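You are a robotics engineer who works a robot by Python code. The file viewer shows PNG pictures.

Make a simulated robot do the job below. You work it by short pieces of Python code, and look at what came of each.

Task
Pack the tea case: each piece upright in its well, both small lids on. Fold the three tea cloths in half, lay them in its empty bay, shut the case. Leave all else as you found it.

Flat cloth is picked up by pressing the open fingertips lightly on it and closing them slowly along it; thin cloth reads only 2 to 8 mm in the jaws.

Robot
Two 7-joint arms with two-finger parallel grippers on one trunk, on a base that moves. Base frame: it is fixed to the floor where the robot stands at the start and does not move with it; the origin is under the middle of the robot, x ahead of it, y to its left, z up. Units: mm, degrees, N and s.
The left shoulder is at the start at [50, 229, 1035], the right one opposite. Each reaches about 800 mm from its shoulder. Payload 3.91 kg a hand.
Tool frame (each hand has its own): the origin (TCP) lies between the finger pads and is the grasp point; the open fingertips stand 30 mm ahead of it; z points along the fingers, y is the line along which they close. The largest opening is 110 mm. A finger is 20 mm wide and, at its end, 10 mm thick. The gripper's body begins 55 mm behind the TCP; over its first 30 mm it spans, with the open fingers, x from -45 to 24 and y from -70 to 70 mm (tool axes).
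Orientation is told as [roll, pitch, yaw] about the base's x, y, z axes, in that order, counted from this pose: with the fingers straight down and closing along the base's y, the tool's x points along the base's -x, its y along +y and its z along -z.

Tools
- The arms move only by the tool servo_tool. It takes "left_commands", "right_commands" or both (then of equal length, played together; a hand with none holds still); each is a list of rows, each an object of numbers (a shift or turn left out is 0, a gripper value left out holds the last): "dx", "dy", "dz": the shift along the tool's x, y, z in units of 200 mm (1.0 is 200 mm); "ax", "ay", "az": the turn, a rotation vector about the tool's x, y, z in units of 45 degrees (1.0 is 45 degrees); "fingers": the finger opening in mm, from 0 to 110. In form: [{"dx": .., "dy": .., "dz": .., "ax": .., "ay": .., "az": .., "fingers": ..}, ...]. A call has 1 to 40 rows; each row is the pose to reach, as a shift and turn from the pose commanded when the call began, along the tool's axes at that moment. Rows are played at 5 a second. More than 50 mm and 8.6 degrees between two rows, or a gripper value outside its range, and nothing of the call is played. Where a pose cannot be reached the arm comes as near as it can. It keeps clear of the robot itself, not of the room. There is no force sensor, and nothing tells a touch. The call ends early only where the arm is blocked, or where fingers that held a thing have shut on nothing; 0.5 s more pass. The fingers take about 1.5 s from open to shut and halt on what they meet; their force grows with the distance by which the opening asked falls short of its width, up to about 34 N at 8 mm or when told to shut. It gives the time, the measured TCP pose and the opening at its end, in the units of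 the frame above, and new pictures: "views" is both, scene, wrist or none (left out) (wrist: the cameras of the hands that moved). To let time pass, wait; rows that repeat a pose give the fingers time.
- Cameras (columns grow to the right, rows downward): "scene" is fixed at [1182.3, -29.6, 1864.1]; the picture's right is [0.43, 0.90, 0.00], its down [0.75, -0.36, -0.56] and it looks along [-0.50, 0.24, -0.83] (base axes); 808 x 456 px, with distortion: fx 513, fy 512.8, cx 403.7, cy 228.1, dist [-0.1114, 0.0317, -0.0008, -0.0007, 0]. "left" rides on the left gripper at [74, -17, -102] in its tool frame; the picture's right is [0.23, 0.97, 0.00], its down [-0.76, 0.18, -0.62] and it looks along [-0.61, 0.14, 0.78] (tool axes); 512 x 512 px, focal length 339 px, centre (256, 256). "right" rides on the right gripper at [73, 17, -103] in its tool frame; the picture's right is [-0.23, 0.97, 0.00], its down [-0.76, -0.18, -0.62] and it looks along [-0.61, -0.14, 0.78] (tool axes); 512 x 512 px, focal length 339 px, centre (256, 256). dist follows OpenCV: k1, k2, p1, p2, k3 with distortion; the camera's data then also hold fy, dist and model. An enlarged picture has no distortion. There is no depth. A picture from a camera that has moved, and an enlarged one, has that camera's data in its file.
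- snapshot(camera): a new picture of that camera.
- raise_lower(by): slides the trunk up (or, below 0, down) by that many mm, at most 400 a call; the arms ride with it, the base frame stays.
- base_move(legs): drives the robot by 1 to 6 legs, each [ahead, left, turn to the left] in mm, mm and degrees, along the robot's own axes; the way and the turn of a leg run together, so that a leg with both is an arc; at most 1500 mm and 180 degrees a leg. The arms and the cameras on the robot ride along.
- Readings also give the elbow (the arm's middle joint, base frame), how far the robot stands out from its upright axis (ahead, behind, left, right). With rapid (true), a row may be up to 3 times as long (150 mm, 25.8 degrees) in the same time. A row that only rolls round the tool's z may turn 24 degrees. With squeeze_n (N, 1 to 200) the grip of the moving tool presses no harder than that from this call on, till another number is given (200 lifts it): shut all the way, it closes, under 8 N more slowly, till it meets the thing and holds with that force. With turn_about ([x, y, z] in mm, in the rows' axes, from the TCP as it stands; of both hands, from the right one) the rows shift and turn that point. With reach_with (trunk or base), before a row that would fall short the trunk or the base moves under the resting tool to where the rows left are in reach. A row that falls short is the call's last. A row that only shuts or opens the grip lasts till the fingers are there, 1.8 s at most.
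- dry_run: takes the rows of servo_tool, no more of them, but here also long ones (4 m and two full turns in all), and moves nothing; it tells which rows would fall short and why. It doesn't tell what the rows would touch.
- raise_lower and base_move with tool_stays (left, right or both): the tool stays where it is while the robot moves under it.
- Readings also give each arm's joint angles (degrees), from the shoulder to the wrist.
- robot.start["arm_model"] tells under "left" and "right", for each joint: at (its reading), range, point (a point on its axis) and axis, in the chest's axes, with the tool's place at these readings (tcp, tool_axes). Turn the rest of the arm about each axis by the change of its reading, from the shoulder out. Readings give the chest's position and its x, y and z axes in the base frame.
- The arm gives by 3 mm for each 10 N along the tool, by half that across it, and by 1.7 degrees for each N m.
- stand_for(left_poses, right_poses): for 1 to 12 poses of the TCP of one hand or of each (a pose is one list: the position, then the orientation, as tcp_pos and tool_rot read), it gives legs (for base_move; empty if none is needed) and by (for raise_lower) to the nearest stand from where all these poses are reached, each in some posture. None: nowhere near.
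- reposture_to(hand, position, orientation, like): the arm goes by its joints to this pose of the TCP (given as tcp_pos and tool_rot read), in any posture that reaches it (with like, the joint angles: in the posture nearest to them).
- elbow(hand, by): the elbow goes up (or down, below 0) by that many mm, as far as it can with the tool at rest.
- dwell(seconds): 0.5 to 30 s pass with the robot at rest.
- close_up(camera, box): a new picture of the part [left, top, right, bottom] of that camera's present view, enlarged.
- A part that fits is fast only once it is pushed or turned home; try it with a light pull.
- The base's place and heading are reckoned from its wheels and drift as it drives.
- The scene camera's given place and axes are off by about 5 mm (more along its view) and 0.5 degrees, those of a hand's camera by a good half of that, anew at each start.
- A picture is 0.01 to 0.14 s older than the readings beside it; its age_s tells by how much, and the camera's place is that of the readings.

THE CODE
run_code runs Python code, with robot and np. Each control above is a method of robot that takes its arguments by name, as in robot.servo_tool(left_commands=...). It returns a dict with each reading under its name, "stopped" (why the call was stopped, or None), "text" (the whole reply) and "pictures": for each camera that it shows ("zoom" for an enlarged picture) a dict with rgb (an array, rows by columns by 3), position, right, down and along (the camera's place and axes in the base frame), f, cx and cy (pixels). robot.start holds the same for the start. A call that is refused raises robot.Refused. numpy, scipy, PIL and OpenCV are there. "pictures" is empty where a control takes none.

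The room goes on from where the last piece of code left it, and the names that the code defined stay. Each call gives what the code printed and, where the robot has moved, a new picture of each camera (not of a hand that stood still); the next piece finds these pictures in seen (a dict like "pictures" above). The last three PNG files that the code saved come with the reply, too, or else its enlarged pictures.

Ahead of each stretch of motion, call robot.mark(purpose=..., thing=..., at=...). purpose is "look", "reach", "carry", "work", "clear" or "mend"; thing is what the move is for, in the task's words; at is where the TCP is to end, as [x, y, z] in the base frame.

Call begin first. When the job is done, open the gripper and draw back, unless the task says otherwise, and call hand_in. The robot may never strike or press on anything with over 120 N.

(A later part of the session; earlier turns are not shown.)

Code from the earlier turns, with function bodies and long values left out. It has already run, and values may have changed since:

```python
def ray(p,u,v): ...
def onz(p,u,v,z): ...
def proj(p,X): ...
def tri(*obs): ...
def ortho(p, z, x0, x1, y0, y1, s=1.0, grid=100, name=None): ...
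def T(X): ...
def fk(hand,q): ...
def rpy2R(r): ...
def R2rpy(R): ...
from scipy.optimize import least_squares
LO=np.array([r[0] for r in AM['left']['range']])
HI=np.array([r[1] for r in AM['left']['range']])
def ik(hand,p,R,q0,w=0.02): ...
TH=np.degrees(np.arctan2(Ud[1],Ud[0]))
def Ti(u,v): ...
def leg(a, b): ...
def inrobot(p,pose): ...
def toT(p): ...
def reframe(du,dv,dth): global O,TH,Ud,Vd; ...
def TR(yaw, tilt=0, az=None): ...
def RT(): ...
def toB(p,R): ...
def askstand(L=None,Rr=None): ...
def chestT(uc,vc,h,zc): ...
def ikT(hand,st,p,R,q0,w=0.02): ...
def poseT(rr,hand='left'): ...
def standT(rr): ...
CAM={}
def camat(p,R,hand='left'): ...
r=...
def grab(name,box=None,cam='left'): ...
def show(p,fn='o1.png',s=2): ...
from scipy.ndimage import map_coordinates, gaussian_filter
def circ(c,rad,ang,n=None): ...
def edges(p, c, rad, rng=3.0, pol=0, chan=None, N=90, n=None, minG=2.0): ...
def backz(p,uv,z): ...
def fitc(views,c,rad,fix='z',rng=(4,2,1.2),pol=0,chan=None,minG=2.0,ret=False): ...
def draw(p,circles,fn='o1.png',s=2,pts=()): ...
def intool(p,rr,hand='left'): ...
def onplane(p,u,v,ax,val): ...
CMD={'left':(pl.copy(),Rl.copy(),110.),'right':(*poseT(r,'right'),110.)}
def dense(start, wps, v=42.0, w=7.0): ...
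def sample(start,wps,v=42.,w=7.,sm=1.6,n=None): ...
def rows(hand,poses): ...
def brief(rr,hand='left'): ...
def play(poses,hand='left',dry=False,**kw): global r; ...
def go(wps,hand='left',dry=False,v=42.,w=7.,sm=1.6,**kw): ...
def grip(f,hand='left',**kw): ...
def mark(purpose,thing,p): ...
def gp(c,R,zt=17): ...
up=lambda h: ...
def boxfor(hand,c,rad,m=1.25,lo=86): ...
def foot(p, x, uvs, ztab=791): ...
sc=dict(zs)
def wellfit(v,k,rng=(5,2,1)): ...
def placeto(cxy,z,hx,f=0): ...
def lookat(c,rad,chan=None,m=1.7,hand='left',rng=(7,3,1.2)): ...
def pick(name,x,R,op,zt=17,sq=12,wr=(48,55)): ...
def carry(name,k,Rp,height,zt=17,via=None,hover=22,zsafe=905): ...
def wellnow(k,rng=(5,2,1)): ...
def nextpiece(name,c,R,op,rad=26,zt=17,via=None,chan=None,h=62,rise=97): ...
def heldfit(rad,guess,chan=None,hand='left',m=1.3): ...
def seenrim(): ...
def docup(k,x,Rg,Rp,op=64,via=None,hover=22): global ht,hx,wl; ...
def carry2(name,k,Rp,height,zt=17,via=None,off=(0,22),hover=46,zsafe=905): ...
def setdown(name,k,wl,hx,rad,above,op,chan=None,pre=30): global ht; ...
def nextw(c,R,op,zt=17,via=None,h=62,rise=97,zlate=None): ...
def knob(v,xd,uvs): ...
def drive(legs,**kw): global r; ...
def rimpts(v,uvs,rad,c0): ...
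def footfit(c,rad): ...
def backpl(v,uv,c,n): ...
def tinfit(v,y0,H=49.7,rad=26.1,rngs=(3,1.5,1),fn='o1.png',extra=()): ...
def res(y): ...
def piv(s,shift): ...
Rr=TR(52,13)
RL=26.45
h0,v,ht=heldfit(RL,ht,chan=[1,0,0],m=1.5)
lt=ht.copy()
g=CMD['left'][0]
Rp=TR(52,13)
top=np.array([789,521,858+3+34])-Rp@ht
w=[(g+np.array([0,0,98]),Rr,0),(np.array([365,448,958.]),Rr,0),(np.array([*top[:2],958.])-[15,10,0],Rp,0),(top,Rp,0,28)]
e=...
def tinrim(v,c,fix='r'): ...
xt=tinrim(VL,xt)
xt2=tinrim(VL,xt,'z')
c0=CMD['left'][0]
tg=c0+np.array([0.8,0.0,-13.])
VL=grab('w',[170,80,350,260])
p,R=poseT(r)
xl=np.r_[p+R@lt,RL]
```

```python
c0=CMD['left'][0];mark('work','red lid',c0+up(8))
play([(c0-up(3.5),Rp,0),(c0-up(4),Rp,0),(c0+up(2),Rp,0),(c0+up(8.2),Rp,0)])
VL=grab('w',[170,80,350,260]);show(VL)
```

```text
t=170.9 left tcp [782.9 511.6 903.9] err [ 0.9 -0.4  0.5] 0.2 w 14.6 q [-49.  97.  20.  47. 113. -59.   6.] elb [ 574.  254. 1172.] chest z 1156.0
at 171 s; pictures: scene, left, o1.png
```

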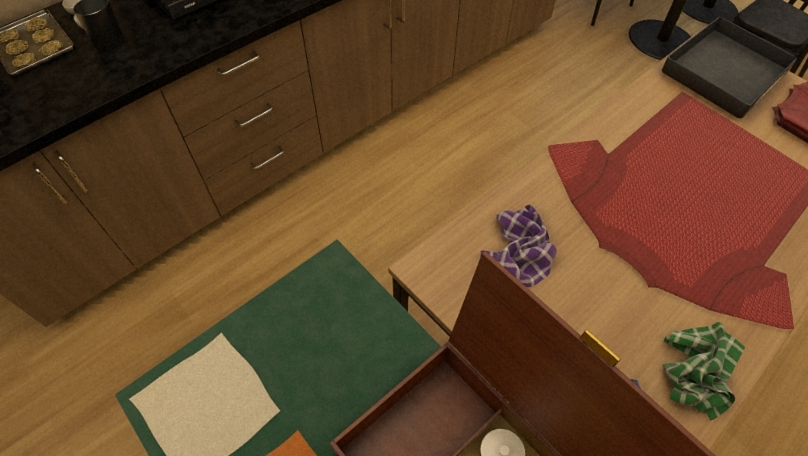

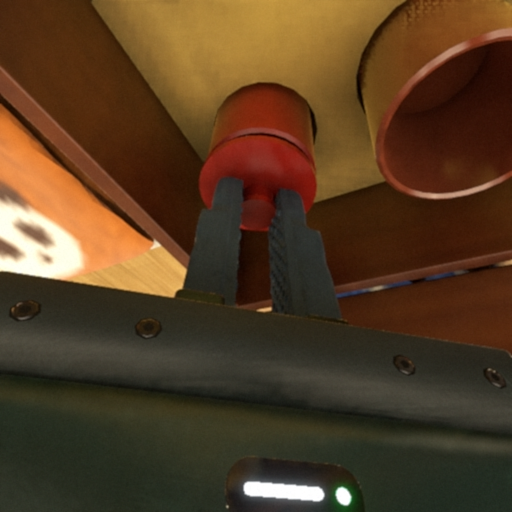

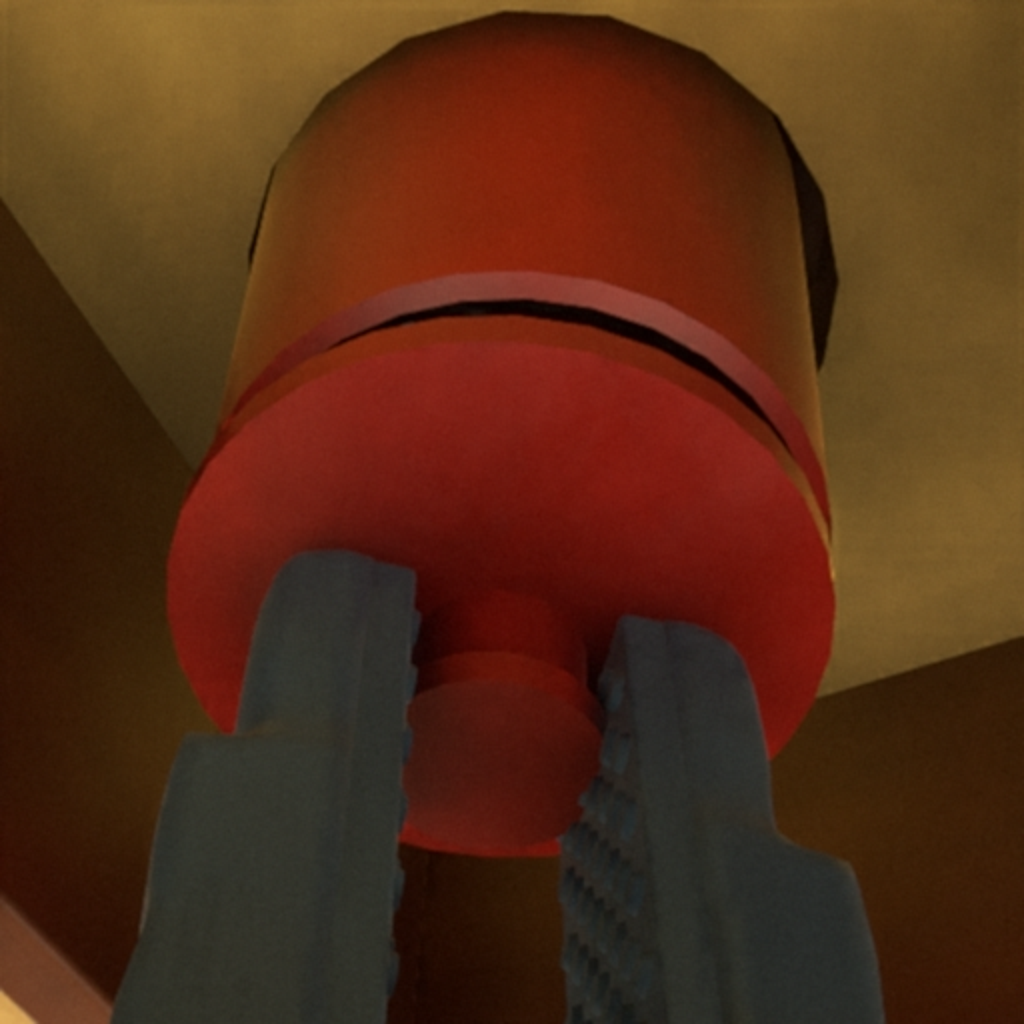

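```python
c1=c0+np.array([-1.0,0.3,0]);mark('work','red lid',c1)
play([(c1+up(6),Rp,0),(c1+up(1),Rp,0),(c1-up(5),Rp,0),(c1-up(7),Rp,0),(c1-up(1),Rp,0),(c1+up(3.2),Rp,0)])
mark('clear','red lid',c1+up(70));grip(30)
VL=grab('w',[170,80,350,260]);show(VL)
```

```text
t=173.0 left tcp [780.8 512.7 898.4] err [-0.1  0.4  0. ] 0.2 w 14.6 q [-50.  97.  20.  47. 115. -58.   5.] elb [ 574.  254. 1171.] chest z 1156.1 
t=173.6 left tcp [780.8 512.7 898.5] err [-0.1  0.4  0.1] 0.2 w 30.5 q [-50.  97.  20.  47. 115. -58.   5.] elb [ 574.  254. 1171.] chest z 1156.1
at 174 s; pictures: scene, left, o1.png
```

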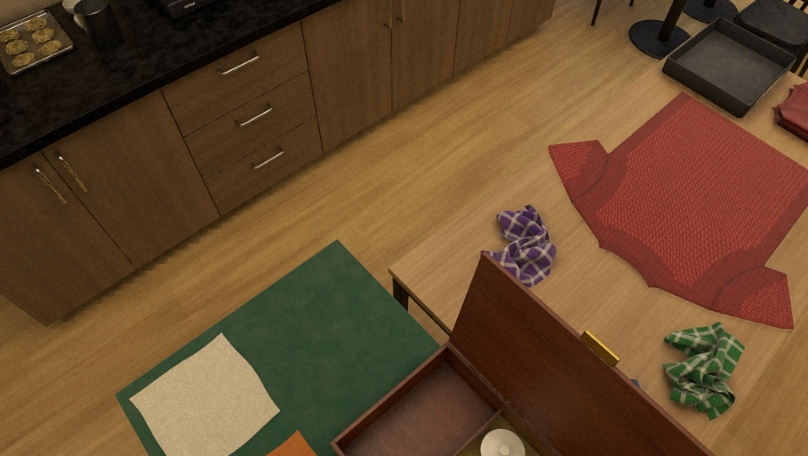

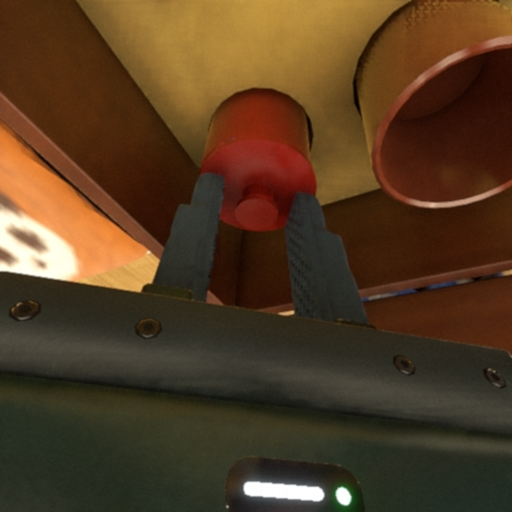

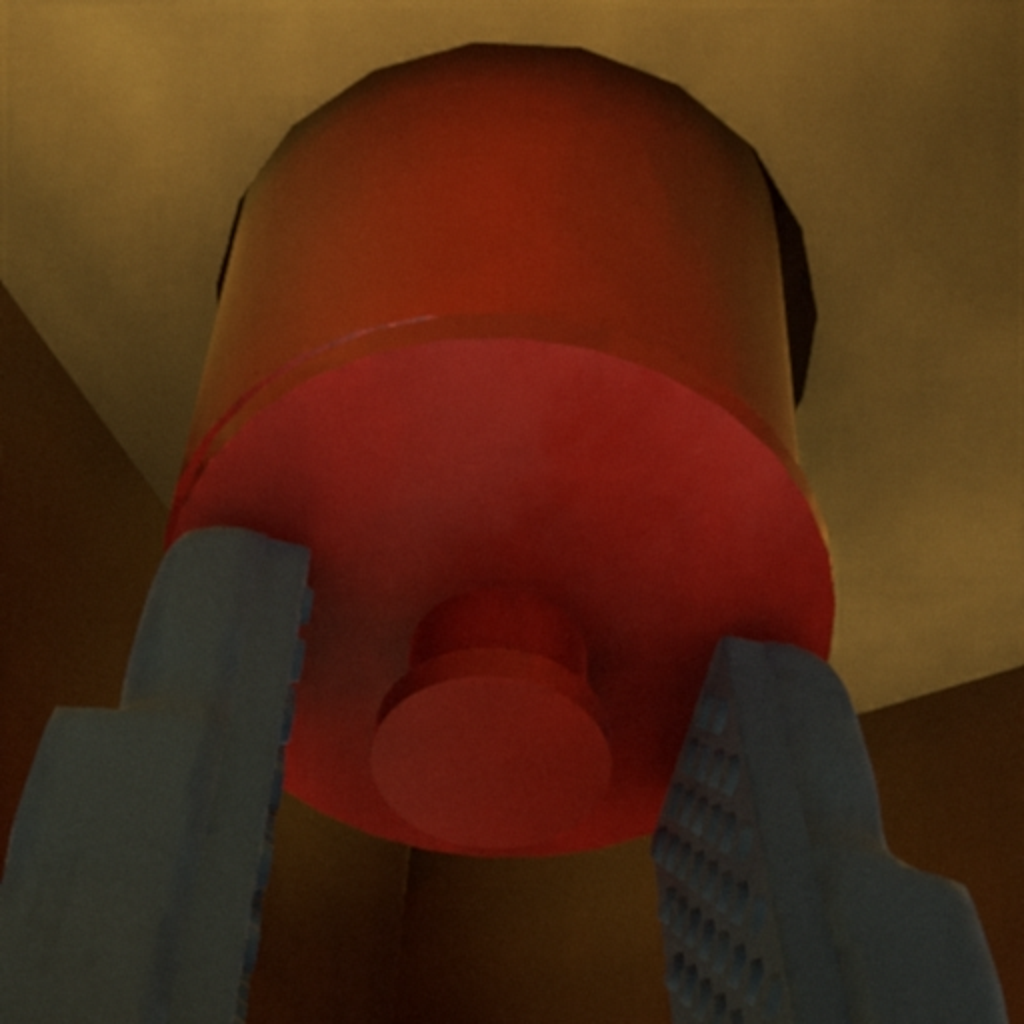

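```python
def scene(box=None):
    p=robot.snapshot(camera='scene')['pictures']['scene'] if box is None else robot.close_up(camera='scene',box=[int(b) for b in box])['pictures']['zoom']
    q=dict(p);q.update(position=sc['position'],right=sc['right'],down=sc['down'],along=sc['along']);return q
z=scene([110,320,330,456]);show(z,'o1.png',1.8)
ortho(z,793,-20,330,-20,330,3,grid=50,name='o2.png')
z=scene([200,325,290,415]);show(z,'o3.png',1.8)
for v in(100,160,220,260):
    print(v,askstand([((300,v,830),TR(90))],[((530,v,830),TR(90))]))
for u in (140,420,700):
    print('b',u,askstand([((u-100,245,830),TR(90)),((u+100,245,830),TR(90))],[((u-100,40,830),TR(90)),((u+100,40,830),TR(90))]))
```

```text
100 (array([ 293.1, -305.7]), np.float64(64.4), 0.0)
160 (array([ 448.5, -368.9]), np.float64(94.4), -100.0)
220 (array([ 293.1, -305.7]), np.float64(94.4), -100.0)
260 None
b 140 (array([  68.8, -323.1]), np.float64(64.4), -100.0)
b 420 (array([ 293.1, -305.7]), np.float64(64.4), -100.0)
b 700 None
at 174 s; pictures: scene, o1.png, o2.png, o3.png
```

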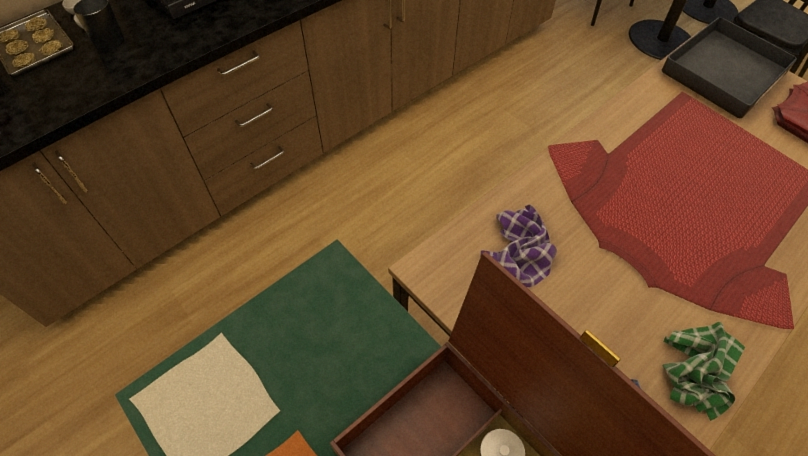

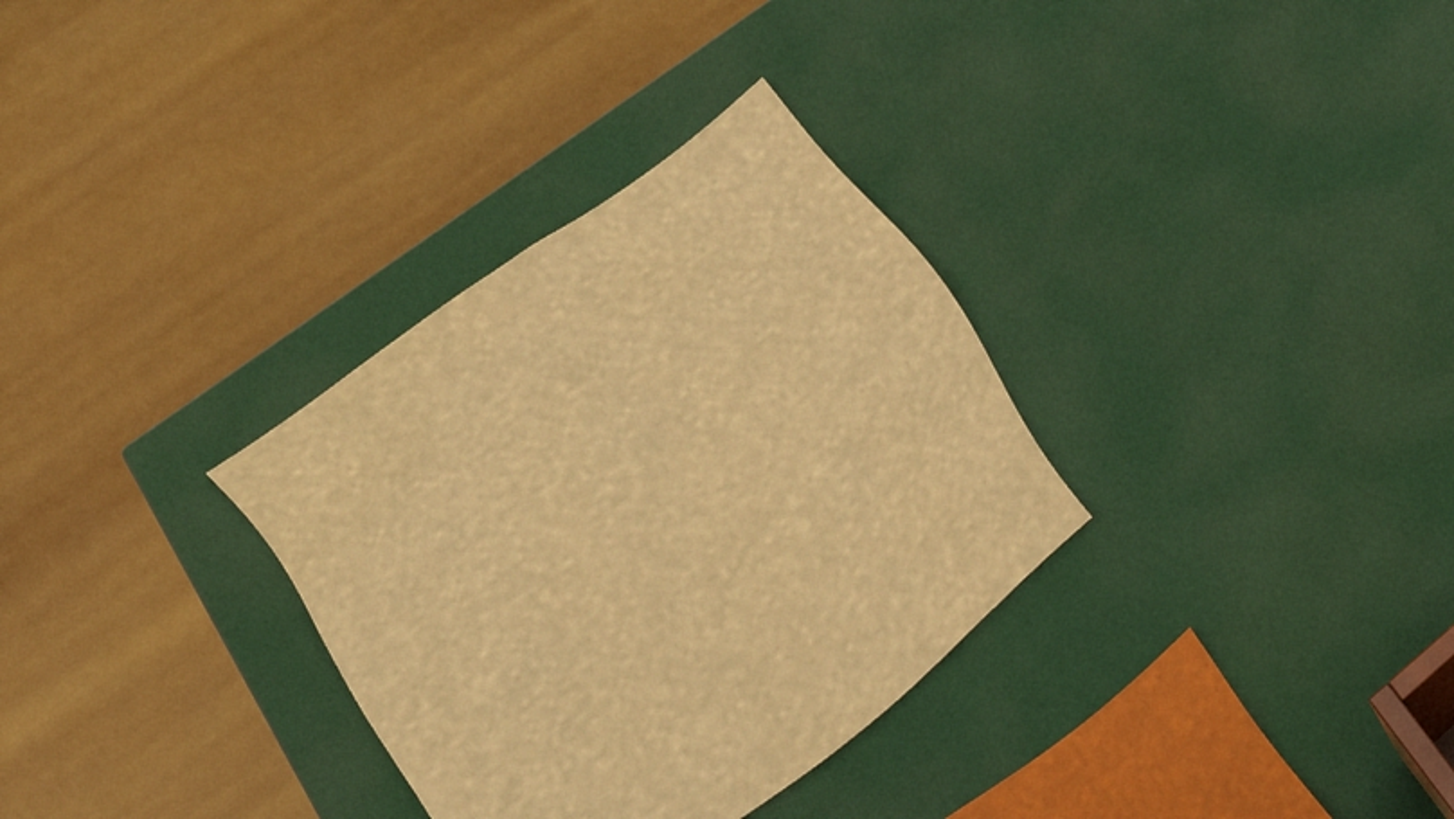

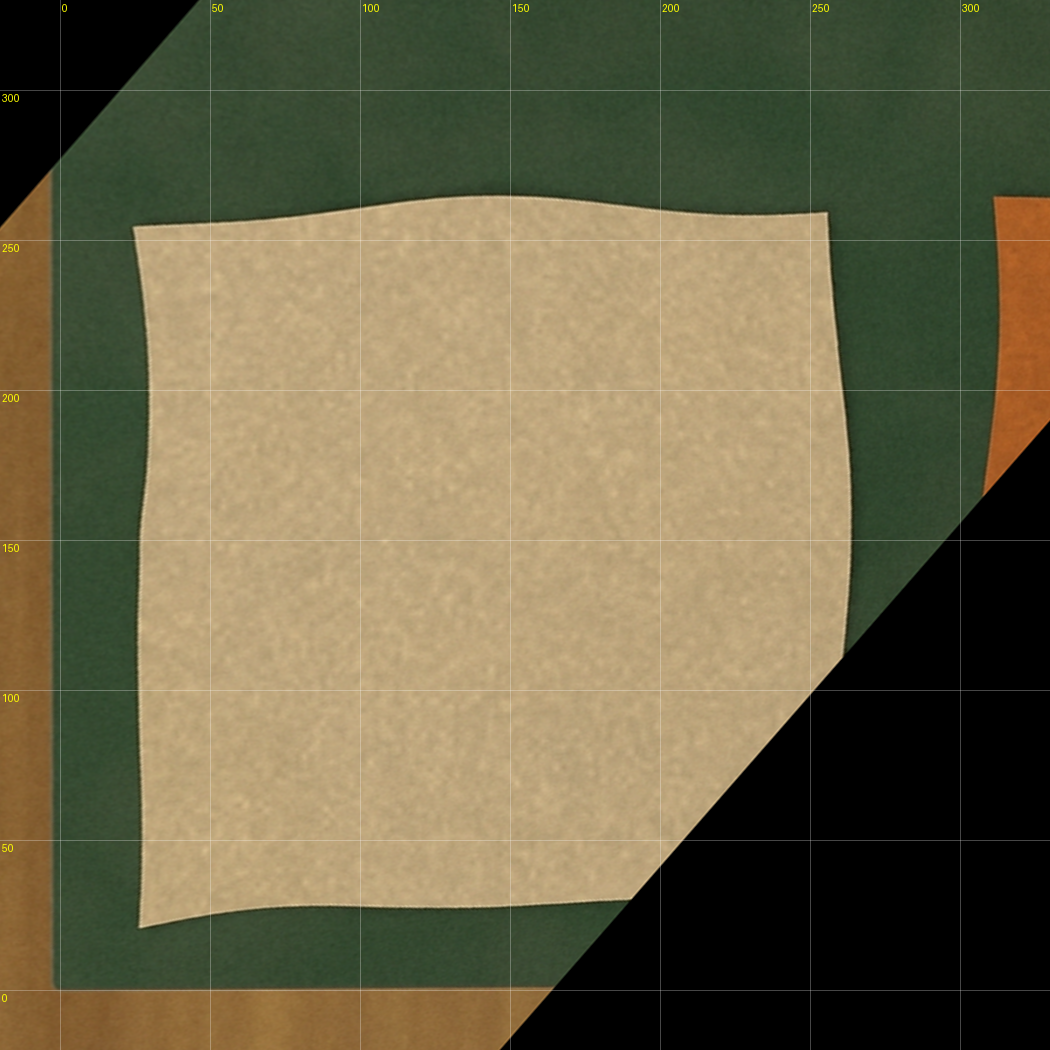

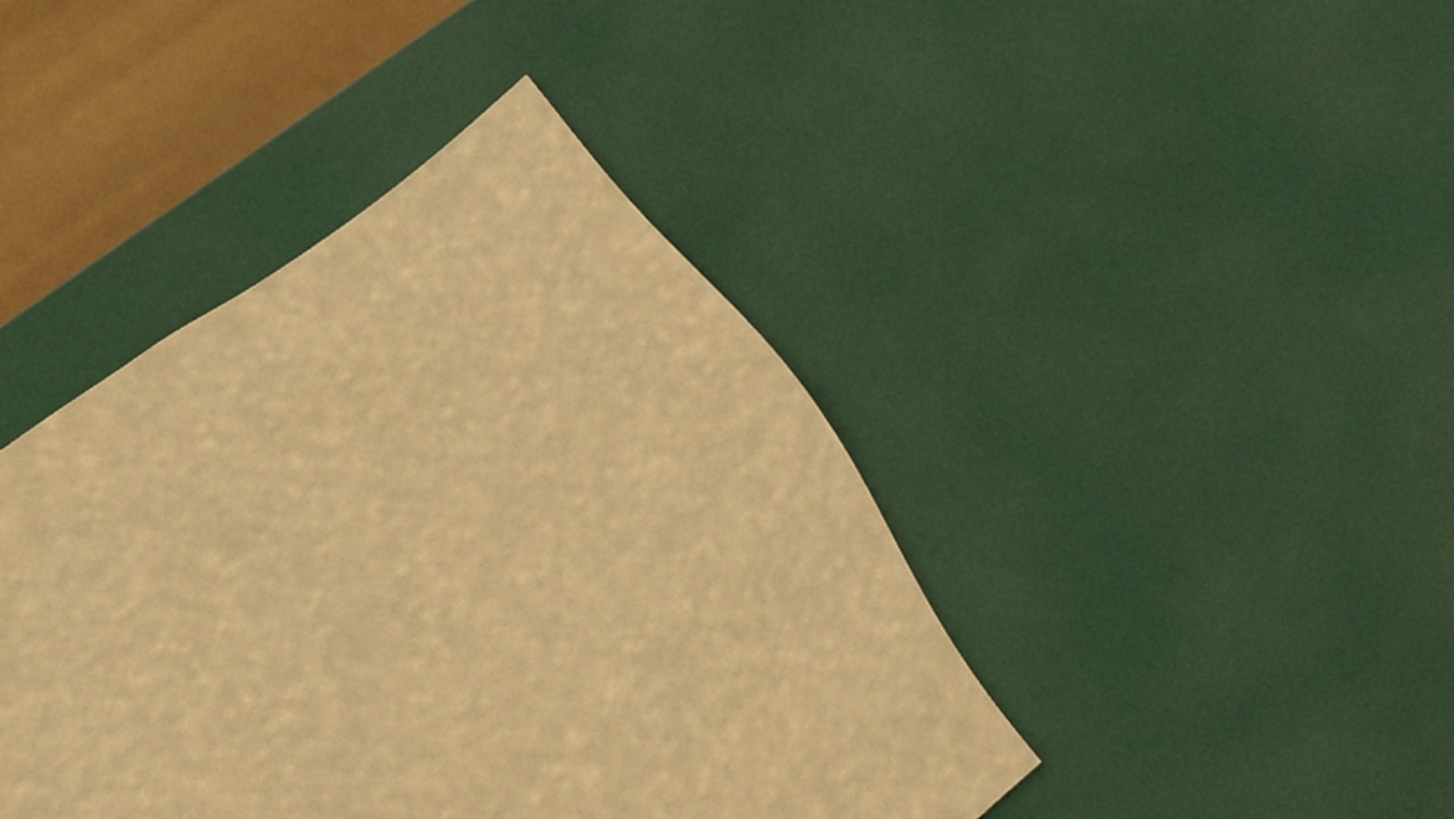

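```python
def segd(a,b,c,d):
    s=np.linspace(0,1,15)[:,None];P=a+(b-a)*s;Q=c+(d-c)*s
    return np.min(np.linalg.norm(P[:,None]-Q[None],axis=2))
def body(hand,st,q):
    p,R,pts,_=fk(hand,q);f=lambda x:st[1]@x+st[0]
    cam=p+R@CAM[hand][0]
    return [(f(pts[1]),f(pts[3]),58),(f(pts[3]),f(pts[5]),52),(f(pts[5]),f(p-R[:,2]*85),52),(f(p+R@[-10,-45,-75]),f(p+R@[-10,45,-75]),36),(f(cam),f(cam-R[:,2]*15),28)]
def gap(st,ql,qr):
    L=body('left',st,ql);Rr_=body('right',st,qr);f=lambda x:st[1]@np.array(x,float)+st[0]
    tr=[(f([-20,-40,-280]),f([-20,-40,60]),135),(f([-20,40,-280]),f([-20,40,60]),135)]
    g=min(segd(a,b,c,d)-r1-r2 for a,b,r1 in L for c,d,r2 in Rr_)
    g2=min(segd(a,b,c,d)-r1-r2 for a,b,r1 in L[1:]+Rr_[1:] for c,d,r2 in tr)
    return round(g),round(g2)
def foldpose(u,v,z,tilt,az=180): 
    R=TR(90,tilt,az);return np.array([u,v,z])-30*R[:,2],R
for h,uc in[(50,40),(50,0),(60,70),(60,30)]:
    st=chestT(uc,-302,h,1165);print('stand',h,uc)
    ql=np.array([20,60,-40,90,60,-70,0.]);qr=np.array([20,60,40,90,-60,-70,0.])
    for u,z,t in[(46,900,0),(46,793,0),(135,870,20),(215,812,40)]:
        ql,e1,e2,el=ikT('left',st,*foldpose(u,232,z,t),ql);qr,e3,e4,er=ikT('right',st,*foldpose(u,48,z,t),qr)
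        print(ql.round(),e1,el.round(),'|',qr.round(),e3,er.round(),gap(st,ql,qr))
```

```text
stand 50 40
[  36.   58.  -31.  110.   69. -107.   75.] 0.0 [-228.  138. 1038.] | [ 78. -23. -90.  80.  79. -92.  63.] 9.6 [ 315. -113. 1109.] (36, 100)
[ 27.  56. -36. 104.  60. -93.  71.] 0.0 [-232.  118. 1008.] | [ 56. -23. -90.  72.  56. -92.  54.] 6.7 [ 288. -146. 1009.] (36, 100)
[  63.   37.  -66.   85.   66. -115.   82.] 0.0 [ -84.  174. 1057.] | [ 58.  -4. -71.  87.  70. -93.  43.] 0.0 [ 387. -184. 1005.] (31, 151)
[  70.   -1.  -79.   23.   55. -112.   63.] 0.1 [ 103.   91. 1061.] | [ 47.   8. -61.  76.  82. -86.  15.] 0.0 [ 416. -246.  963.] (31, 184)
stand 50 0
[  41.   50.  -33.  106.   64. -111.   76.] 0.0 [-223.  145. 1018.] | [  55.  -23.  -71.   81.   50. -113.   50.] 0.1 [ 251. -144. 1012.] (31, 112)
[ 31.  48. -37. 100.  56. -97.  72.] 0.0 [-233.  123.  989.] | [  48.  -20.  -80.   74.   44. -100.   46.] 0.0 [ 251. -169.  975.] (31, 102)
[  66.   30.  -66.   76.   64. -115.   80.] 0.0 [ -83.  169. 1057.] | [  49.   -3.  -59.   88.   61. -103.   35.] 0.0 [ 335. -204.  971.] (31, 159)
[  72.  -11.  -78.    8.   51. -107.   58.] 18.4 [ 101.   54. 1076.] | [ 43.   5. -47.  72.  74. -96.   8.] 0.0 [ 359. -251.  946.] (18, 167)
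stand 60 70
[  44.   46.  -35.  104.   63. -112.   67.] 0.0 [-207.  107. 1015.] | [  59.  -23.  -74.   81.   55. -110.   63.] 0.1 [ 294.  -95. 1027.] (31, 110)
[ 34.  45. -40.  98.  55. -98.  63.] 0.0 [-214.   83.  985.] | [ 51. -20. -84.  74.  49. -97.  59.] 0.0 [ 296. -118.  988.] (31, 109)
[  66.   27.  -68.   79.   62. -115.   75.] 0.0 [ -77.  145. 1055.] | [ 51.   1. -65.  96.  63. -97.  51.] 0.0 [ 407. -155.  975.] (31, 144)
[  71.  -16.  -80.    8.   50. -106.   54.] 7.8 [ 126.   44. 1073.] | [ 38.  15. -52.  89.  76. -86.  23.] 0.0 [ 449. -234.  935.] (25, 171)
stand 60 30
[  47.   39.  -37.  100.   59. -114.   69.] 0.0 [-207.  115. 1006.] | [  55.  -18.  -69.   87.   51. -115.   59.] 0.0 [ 276. -108. 1005.] (31, 114)
[  38.   38.  -42.   93.   52. -100.   65.] 0.0 [-216.   90.  975.] | [  47.  -14.  -78.   80.   44. -101.   55.] 0.0 [ 281. -134.  968.] (31, 114)
[  67.   19.  -67.   70.   59. -115.   74.] 0.0 [ -75.  138. 1056.] | [  47.    4.  -58.   97.   61. -102.   45.] 0.0 [ 375. -174.  960.] (31, 164)
[  72.  -19.  -77.    8.   47. -105.   56.] 29.6 [  95.   35. 1078.] | [ 36.  15. -44.  87.  74. -92.  18.] 0.0 [ 408. -244.  929.] (10, 165)
at 174 s; pictures: none, as the robot has not moved
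```

```python
p0,Rp,_=CMD['left'];ov=np.array([715,365,1035.]);Ro=TR(72,3)
w=[(p0+up(45),Rp,30,32),(p0+np.array([-25,-50,90]),TR(60,10),60),(ov,Ro,110)]
if 'every row' in go(w,dry=True):
    mark('clear','red lid',ov);go(w,sm=1.3)
    v=grab('a',[60,0,400,340]);show(v)
```

```text
8 every row is in reach
t=175.6 left tcp [ 714.2  364.1 1034.8] err [-0.8 -0.9 -0.2] 0.7 w 110.0 q [ -46.   70.   75.   94.   74. -115.   49.] elb [ 468.  237. 1090.] chest z 1155.0
at 176 s; pictures: scene, left, o1.png
```

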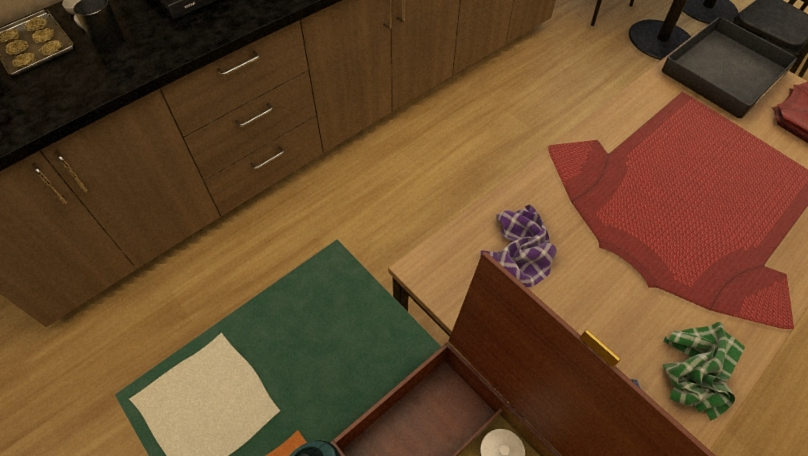

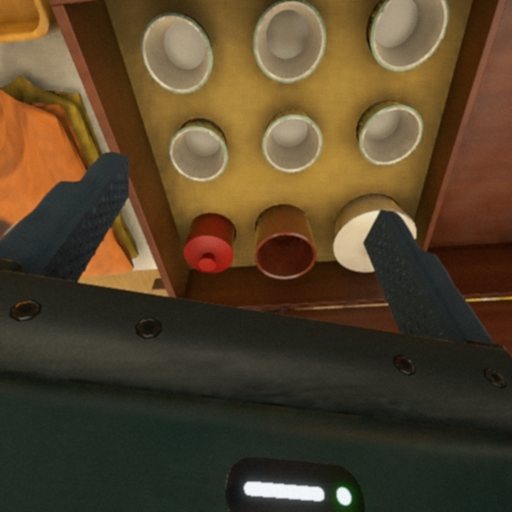

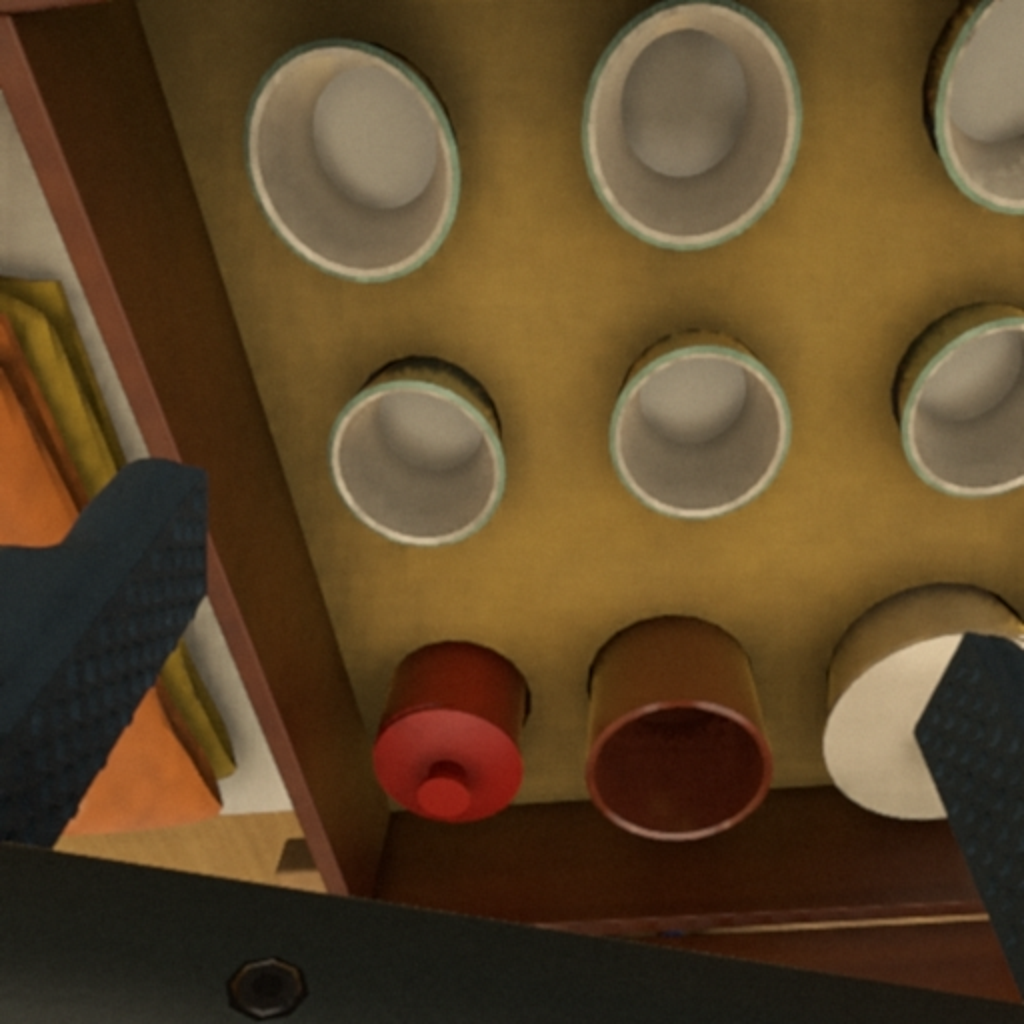

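```python
def ikbest(hand,st,p,R,seeds):
    best=None
    for q0 in seeds:
        q,e1,e2,el=ikT(hand,st,p,R,q0,w=0.01)
        m=np.min(np.minimum(q-LO,HI-q))
        print('  ',q.round(),e1,el.round(),'margin',round(m,1))
stG=chestT(4,-300,50,1155);stN=standT(r)
def tonow(p,R): 
    return stN[1]@(stG[1].T@(np.array(p)-stG[0]))+stN[0], stN[1]@stG[1].T@R
PL,RLd=foldpose(50,232,925,0);PR,RRd=foldpose(62,48,925,0)
ikbest('left',stG,PL,RLd,[[40,50,-33,105,64,-100,76],[70,60,-70,105,80,-90,76],[100,60,-100,105,100,-80,76]])
ikbest('right',stG,PR,RRd,[[60,-10,-70,85,55,-105,50],[90,-10,-100,85,80,-90,60],[120,0,-120,85,100,-80,60]])
print(np.array(r['right_joint angles']),tonow(PL,RLd)[0],tonow(PR,RRd)[0])
```

```text
[  47.   51.  -34.  107.   69. -114.   78.] 0.0 [-217.  158. 1027.] margin 0.5
   [ 72.  62. -69. 107.  83. -97.  83.] 0.0 [-243.  175. 1112.] margin 18.3
   [ 100.   63. -104.  107.   93.  -84.   83.] 0.0 [-244.  177. 1177.] margin 31.3
   [  63.  -21.  -70.   84.   59. -114.   54.] 0.0 [ 277. -130. 1034.] margin 1.2
   [ 88. -17. -90.  84.  88. -90.  61.] 0.0 [ 314. -116. 1147.] margin 6.0
   [ 107.  -19. -105.   84.  109.  -72.   58.] 0.0 [ 295. -120. 1233.] margin 3.5
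[ 158.     6.3 -132.7   60.4  -21.1  107.3 -142.9] [929.9  51.1 955. ] [806.6 -86.  955. ]
at 176 s; pictures: none, as the robot has not moved
```

```python
for qr0 in([88,-17,-90,84,-92,90,-119],[70,-17,-80,84,-110,100,-125]):
  ql=np.array([72,62,-69,107,83,-97,83.]);qr=np.array(qr0,float)
  for u,z,t in[(46,850,0),(46,793,0),(135,870,15),(215,812,30)]:
    ql,e1,e2,el=ikT('left',stG,*foldpose(u,232,z,t),ql);qr,e3,e4,er=ikT('right',stG,*foldpose(u,48,z,t),qr)
    print(ql.round(),e1,el.round(),'|',qr.round(),e3,er.round(),gap(stG,ql,qr))
qL=ikT('left',stG,PL,RLd,[72,62,-69,107,83,-97,83])[0];qR=ikT('right',stG,PR,RRd,[88,-17,-90,84,-92,90,-119])[0]
a=np.array(r['left_joint angles']);b=np.array(r['right_joint angles'])
print([(stN[1]@fk('left',a+(qL-a)*s)[0]+stN[0]).round().tolist() for s in np.linspace(0,1,7)])
print([(stN[1]@fk('right',b+(qR-b)*s)[0]+stN[0]).round().tolist() for s in np.linspace(0,1,7)])
print([gap(stN,qL,b+(qR-b)*s) for s in np.linspace(0,1,7)])
```

```text
[ 64.  62. -73. 105.  77. -87.  82.] 0.0 [-247.  169. 1090.] | [  81.  -20.  -98.   80.  -98.   83. -119.] 0.0 [ 297. -114. 1107.] (31, 109)
[ 59.  60. -76. 101.  72. -80.  81.] 0.0 [-242.  166. 1071.] | [  75.  -21. -104.   76. -102.   78. -121.] 0.0 [ 288. -118. 1078.] (31, 109)
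[  74.   36.  -79.   83.   76. -105.   85.] 0.0 [-105.  187. 1088.] | [  79.    2.  -91.   89.  -91.   78. -134.] 0.0 [ 399. -169. 1094.] (31, 163)
[  74.    2.  -88.   31.   70. -105.   69.] 0.0 [  59.  109. 1071.] | [  67.   14.  -86.   79.  -83.   73. -160.] 0.0 [ 436. -229. 1039.] (31, 224)
[ 64.  62. -73. 105.  77. -87.  82.] 0.0 [-247.  169. 1090.] | [  66.  -19.  -86.   80. -114.   97. -123.] 0.0 [ 287. -130. 1042.] (31, 109)
[ 59.  60. -76. 101.  72. -80.  81.] 0.0 [-242.  166. 1071.] | [  62.  -19.  -92.   76. -118.   91. -125.] 0.0 [ 281. -139. 1018.] (31, 109)
[  74.   36.  -79.   83.   76. -105.   85.] 0.0 [-105.  187. 1088.] | [  65.    0.  -76.   89. -105.   92. -136.] 0.0 [ 379. -181. 1027.] (31, 163)
[  74.    2.  -88.   31.   70. -105.   69.] 0.0 [  59.  109. 1071.] | [  56.   12.  -69.   79.  -97.   85. -160.] 0.0 [ 412. -240.  988.] (31, 216)
[[714.0, 364.0, 1035.0], [765.0, 319.0, 987.0], [820.0, 261.0, 957.0], [870.0, 195.0, 945.0], [905.0, 131.0, 945.0], [925.0, 80.0, 950.0], [930.0, 51.0, 955.0]]
[[928.0, -340.0, 1355.0], [955.0, -306.0, 1266.0], [962.0, -270.0, 1179.0], [948.0, -230.0, 1098.0], [915.0, -186.0, 1030.0], [866.0, -137.0, 980.0], [807.0, -86.0, 955.0]]
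[(342, 177), (266, 180), (186, 184), (115, 187), (47, 187), (21, 152), (30, 114)]
at 176 s; pictures: none, as the robot has not moved
```

```python
def repost(hand,p,R,q):
    global r
    pb,Rb=toB(p,R)
    r=robot.reposture_to(hand=hand,position=[float(x) for x in pb],orientation=[float(x) for x in R2rpy(Rb)],like=[float(x) for x in q])
    CMD[hand]=(np.array(p,float),R,CMD[hand][2]);brief(r,hand)
PL=PL+up(20);qL=ikT('left',stG,PL,RLd,qL)[0]
mark('reach','beige cloth',PL)
repost('left',*tonow(PL,RLd),qL)
pz=r['robot x, y, heading'];g1=[*Ti(260,-342),TH+27];g2=[*Ti(2,-302),TH+50]
drive([leg(pz,g1),leg(g1,g2)])
if not r['stopped']:
    mark('reach','beige cloth',PR);repost('right',PR,RRd,ikT('right',standT(r),PR,RRd,qR)[0])
    vl=grab('a');vr=grab('a',cam='right')
    ortho(vl,792,-60,300,100,460,2.6,grid=50,name='o1.png');ortho(vr,792,-60,300,-60,300,2.6,grid=50,name='o2.png')
```

```text
t=180.0 left tcp [929.5  50.7 974.8] err [-0.4 -0.4 -0.2] 0.1 w 110.0 q [  72.   62.  -66.  107.   84. -100.   83.] elb [ 687.  220. 1113.] chest z 1155.9 
base [   2.9 -299.6] 49.6 None
t=184.2 left tcp [ 50.8 235.7 975.1] err [ 0.  -0.5 -0.2] 0.1 w 110.0 q [  72.   62.  -65.  107.   84. -100.   83.] elb [-239.  181. 1112.] chest z 1155.8 
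t=187.2 right tcp [ 60.9  48.  955.2] err [-1.1 -0.   0.2] 0.2 w 110.0 q [  88.  -17.  -90.   85.  -92.   90. -119.] elb [ 315. -112. 1144.] chest z 1155.6
at 187 s; pictures: scene, right, left, o1.png, o2.png
```

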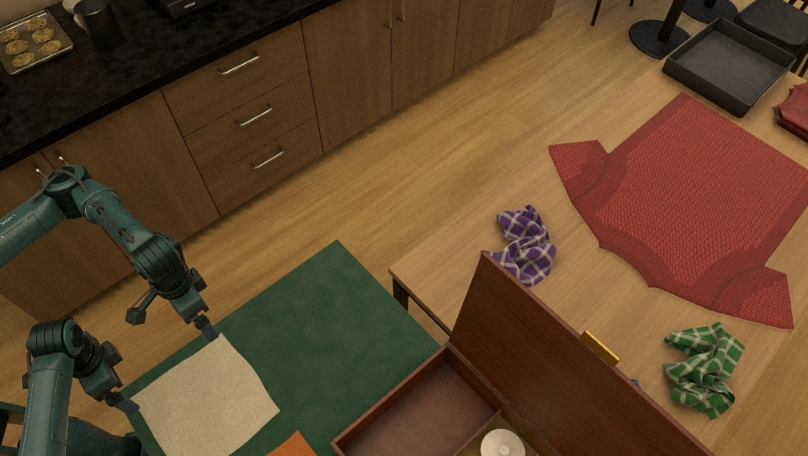

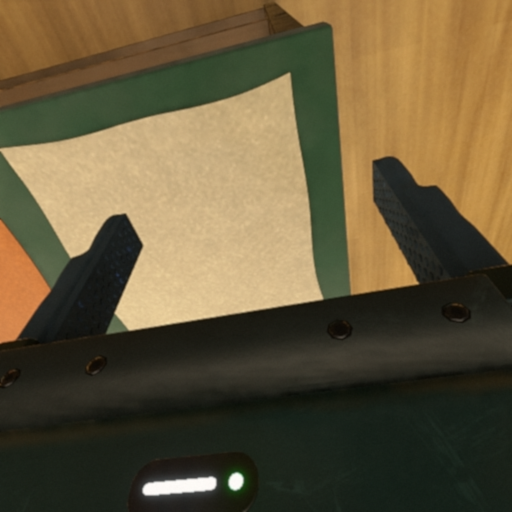

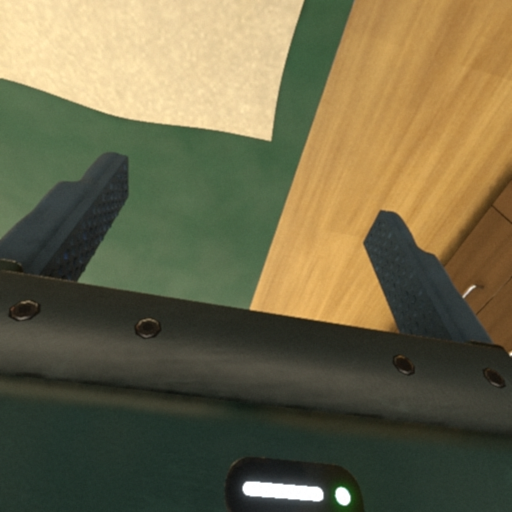

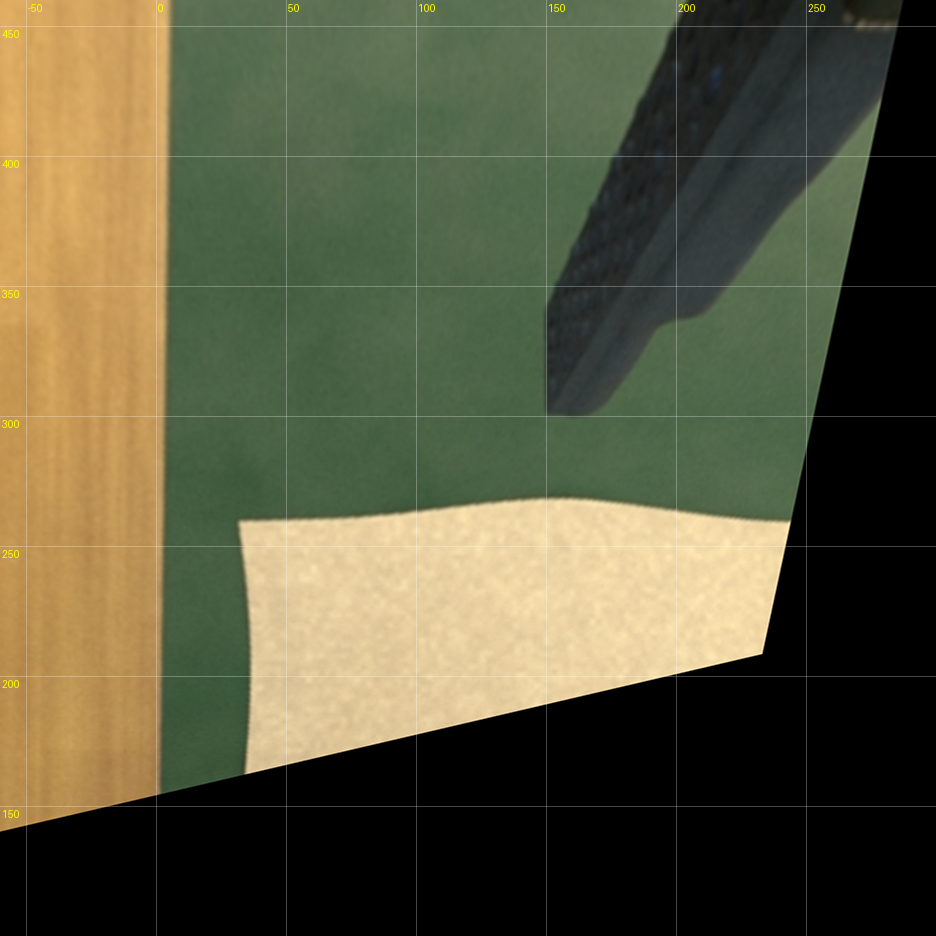

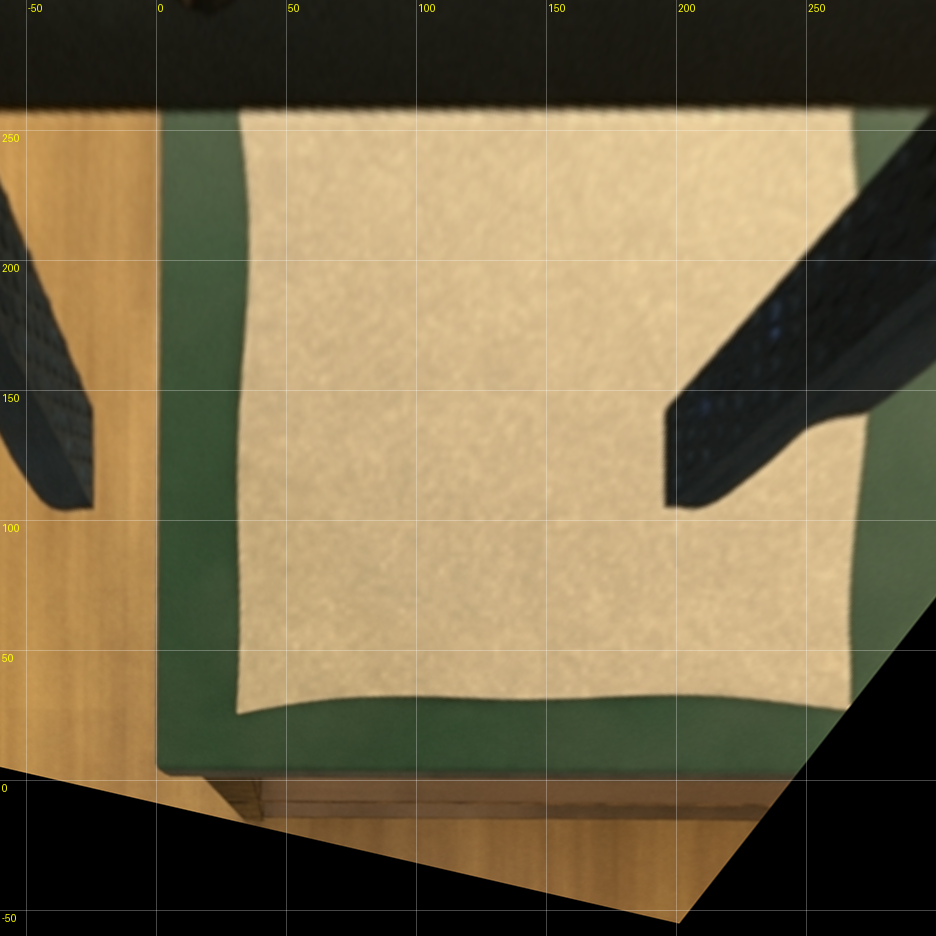

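```python
def play2(pl_,pr_,dry=False,**kw):
    global r
    L=rows('left',pl_);Rr_=rows('right',pr_)
    if dry: t=robot.dry_run(left_commands=L,right_commands=Rr_)['text'];print(len(L),t);return t
    r=robot.servo_tool(left_commands=L,right_commands=Rr_,**kw)
    CMD['left']=pl_[-1];CMD['right']=pr_[-1];brief(r,'left');brief(r,'right')
    if r['stopped']:
        print(r['text'])
        for h,ps in(('left',pl_),('right',pr_)):CMD[h]=(*poseT(r,h),ps[-1][2])
def go2(wl_,wr_,dry=False,v=42.,w=7.,sm=1.4,**kw):
    n=max(len(sample(CMD['left'],wl_,v,w,sm)),len(sample(CMD['right'],wr_,v,w,sm)))
    return play2(sample(CMD['left'],wl_,v,w,sm,n),sample(CMD['right'],wr_,v,w,sm,n),dry,**kw)
def corner(hand,c,half=45):
    cam=camat(*poseT(r,hand),hand);u,v_=proj(cam,c)[0];u=np.clip(u,half,512-half);v_=np.clip(v_,half,512-half)
    return grab('c',[u-half,v_-half,u+half,v_+half],hand)
def findcorner(v,c,sx,sy,z=None,win=16):
    # extreme cloth point toward (sx,sy) near c, as a pixel of v
    z=c[2] if z is None else z;s=8
    I=np.array(ortho(v,z,c[0]-win,c[0]+win,c[1]-win,c[1]+win,s,grid=0)).astype(float)
    g=gaussian_filter(I[...,0]-0.6*I[...,1],1.0);ok=I.sum(2)>15
    th=(np.percentile(g[ok],3)+np.percentile(g[ok],95))/2
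    ys,xs=np.nonzero((g>th)&ok);X=c[0]-win+(xs+.5)/s;Y=c[1]+win-(ys+.5)/s
    k=np.argmax(sx*X+sy*Y);return proj(v,[X[k],Y[k],z])[0]
cl0=corner('left',(32,260,792));cr0=corner('right',(31,26,792))
ul0=findcorner(cl0,(32,260,792),-1,1);ur0=findcorner(cr0,(31,26,792),-1,-1)
a=foldpose(55,234,826,0);b=foldpose(52,52,826,0)
if 'every row' in go2([(*a,32)],[(*b,32)],dry=True):
    mark('reach','beige cloth',a[0]);go2([(*a,32)],[(*b,32)])
    vl=grab('a');vr=grab('a',cam='right')
    ortho(vl,795,0,120,190,310,6,grid=10,name='o1.png');ortho(vr,795,0,120,-10,110,6,grid=10,name='o2.png')
```

```text
5 every row is in reach
t=188.7 left tcp [ 54.6 233.8 855.5] err [-0.4 -0.2 -0.5] 0.1 w 71.5 q [ 59.  60. -70. 103.  74. -86.  82.] elb [-239.  172. 1072.] chest z 1155.7 
t=188.7 right tcp [ 51.7  51.8 856. ] err [-0.3 -0.2  0. ] 0.2 w 31.8 q [  79.  -20. -101.   79.  -99.   81. -120.] elb [ 298. -112. 1096.] chest z 1155.7
at 190 s; pictures: scene, right, left, o1.png, o2.png
```

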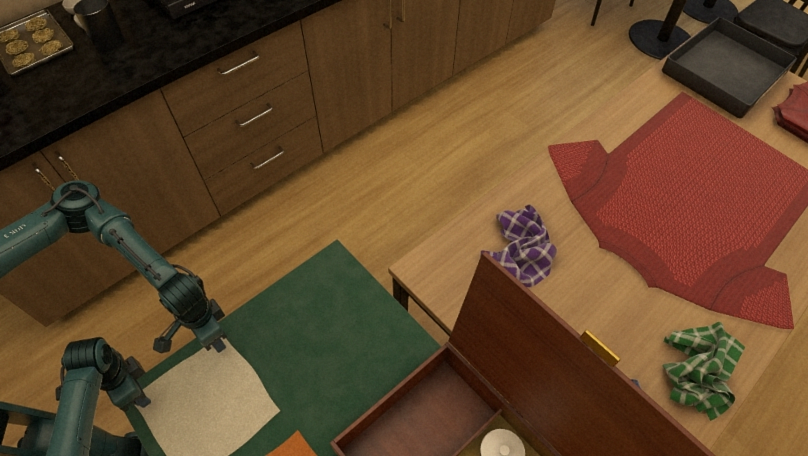

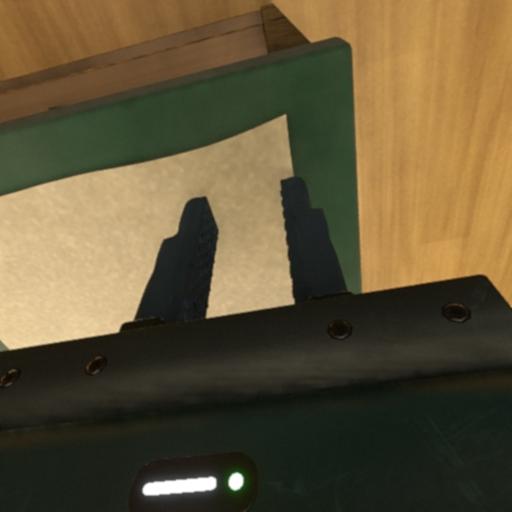

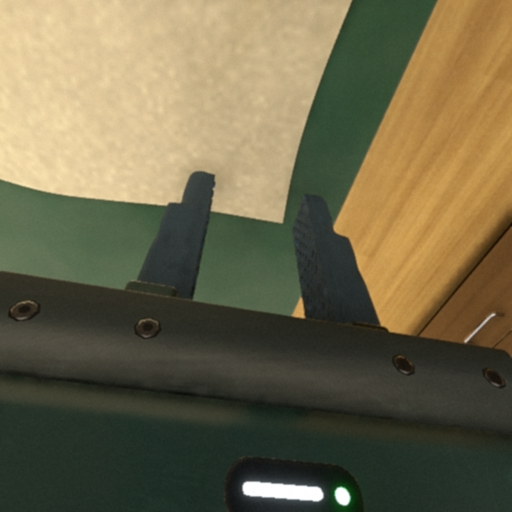

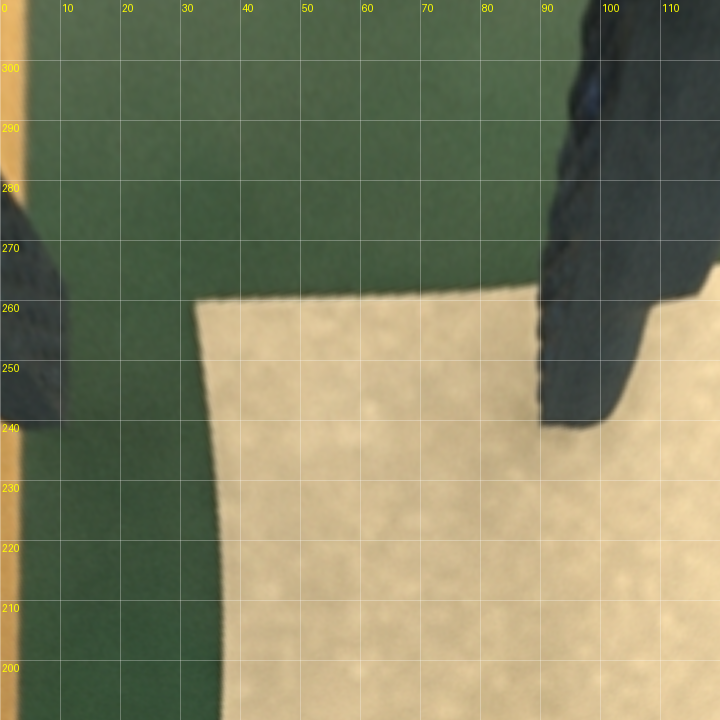

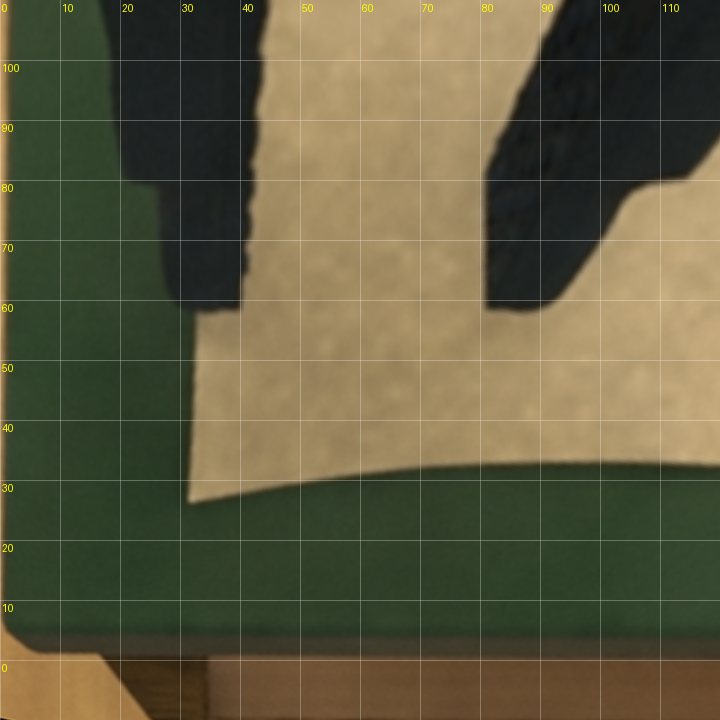

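```python
cl1=corner('left',(32,260,795));cr1=corner('right',(31,26,795))
ul1=findcorner(cl1,(32,260,795),-1,1,win=10);ur1=findcorner(cr1,(31,26,795),-1,-1,win=10)
print(tri((cl0,*ul0),(cl1,*ul1)),tri((cr0,*ur0),(cr1,*ur1)))
s=robot.snapshot(camera='left');print(s['text']);show(toT(s['pictures']['left']))
```

```text
(array([ 32.9, 257.5, 798.3]), [0.3, 0.3]) (array([ 31.6,  23.6, 805.7]), [0.0, 0.0])
taken
at 190 s; pictures: o1.png
```

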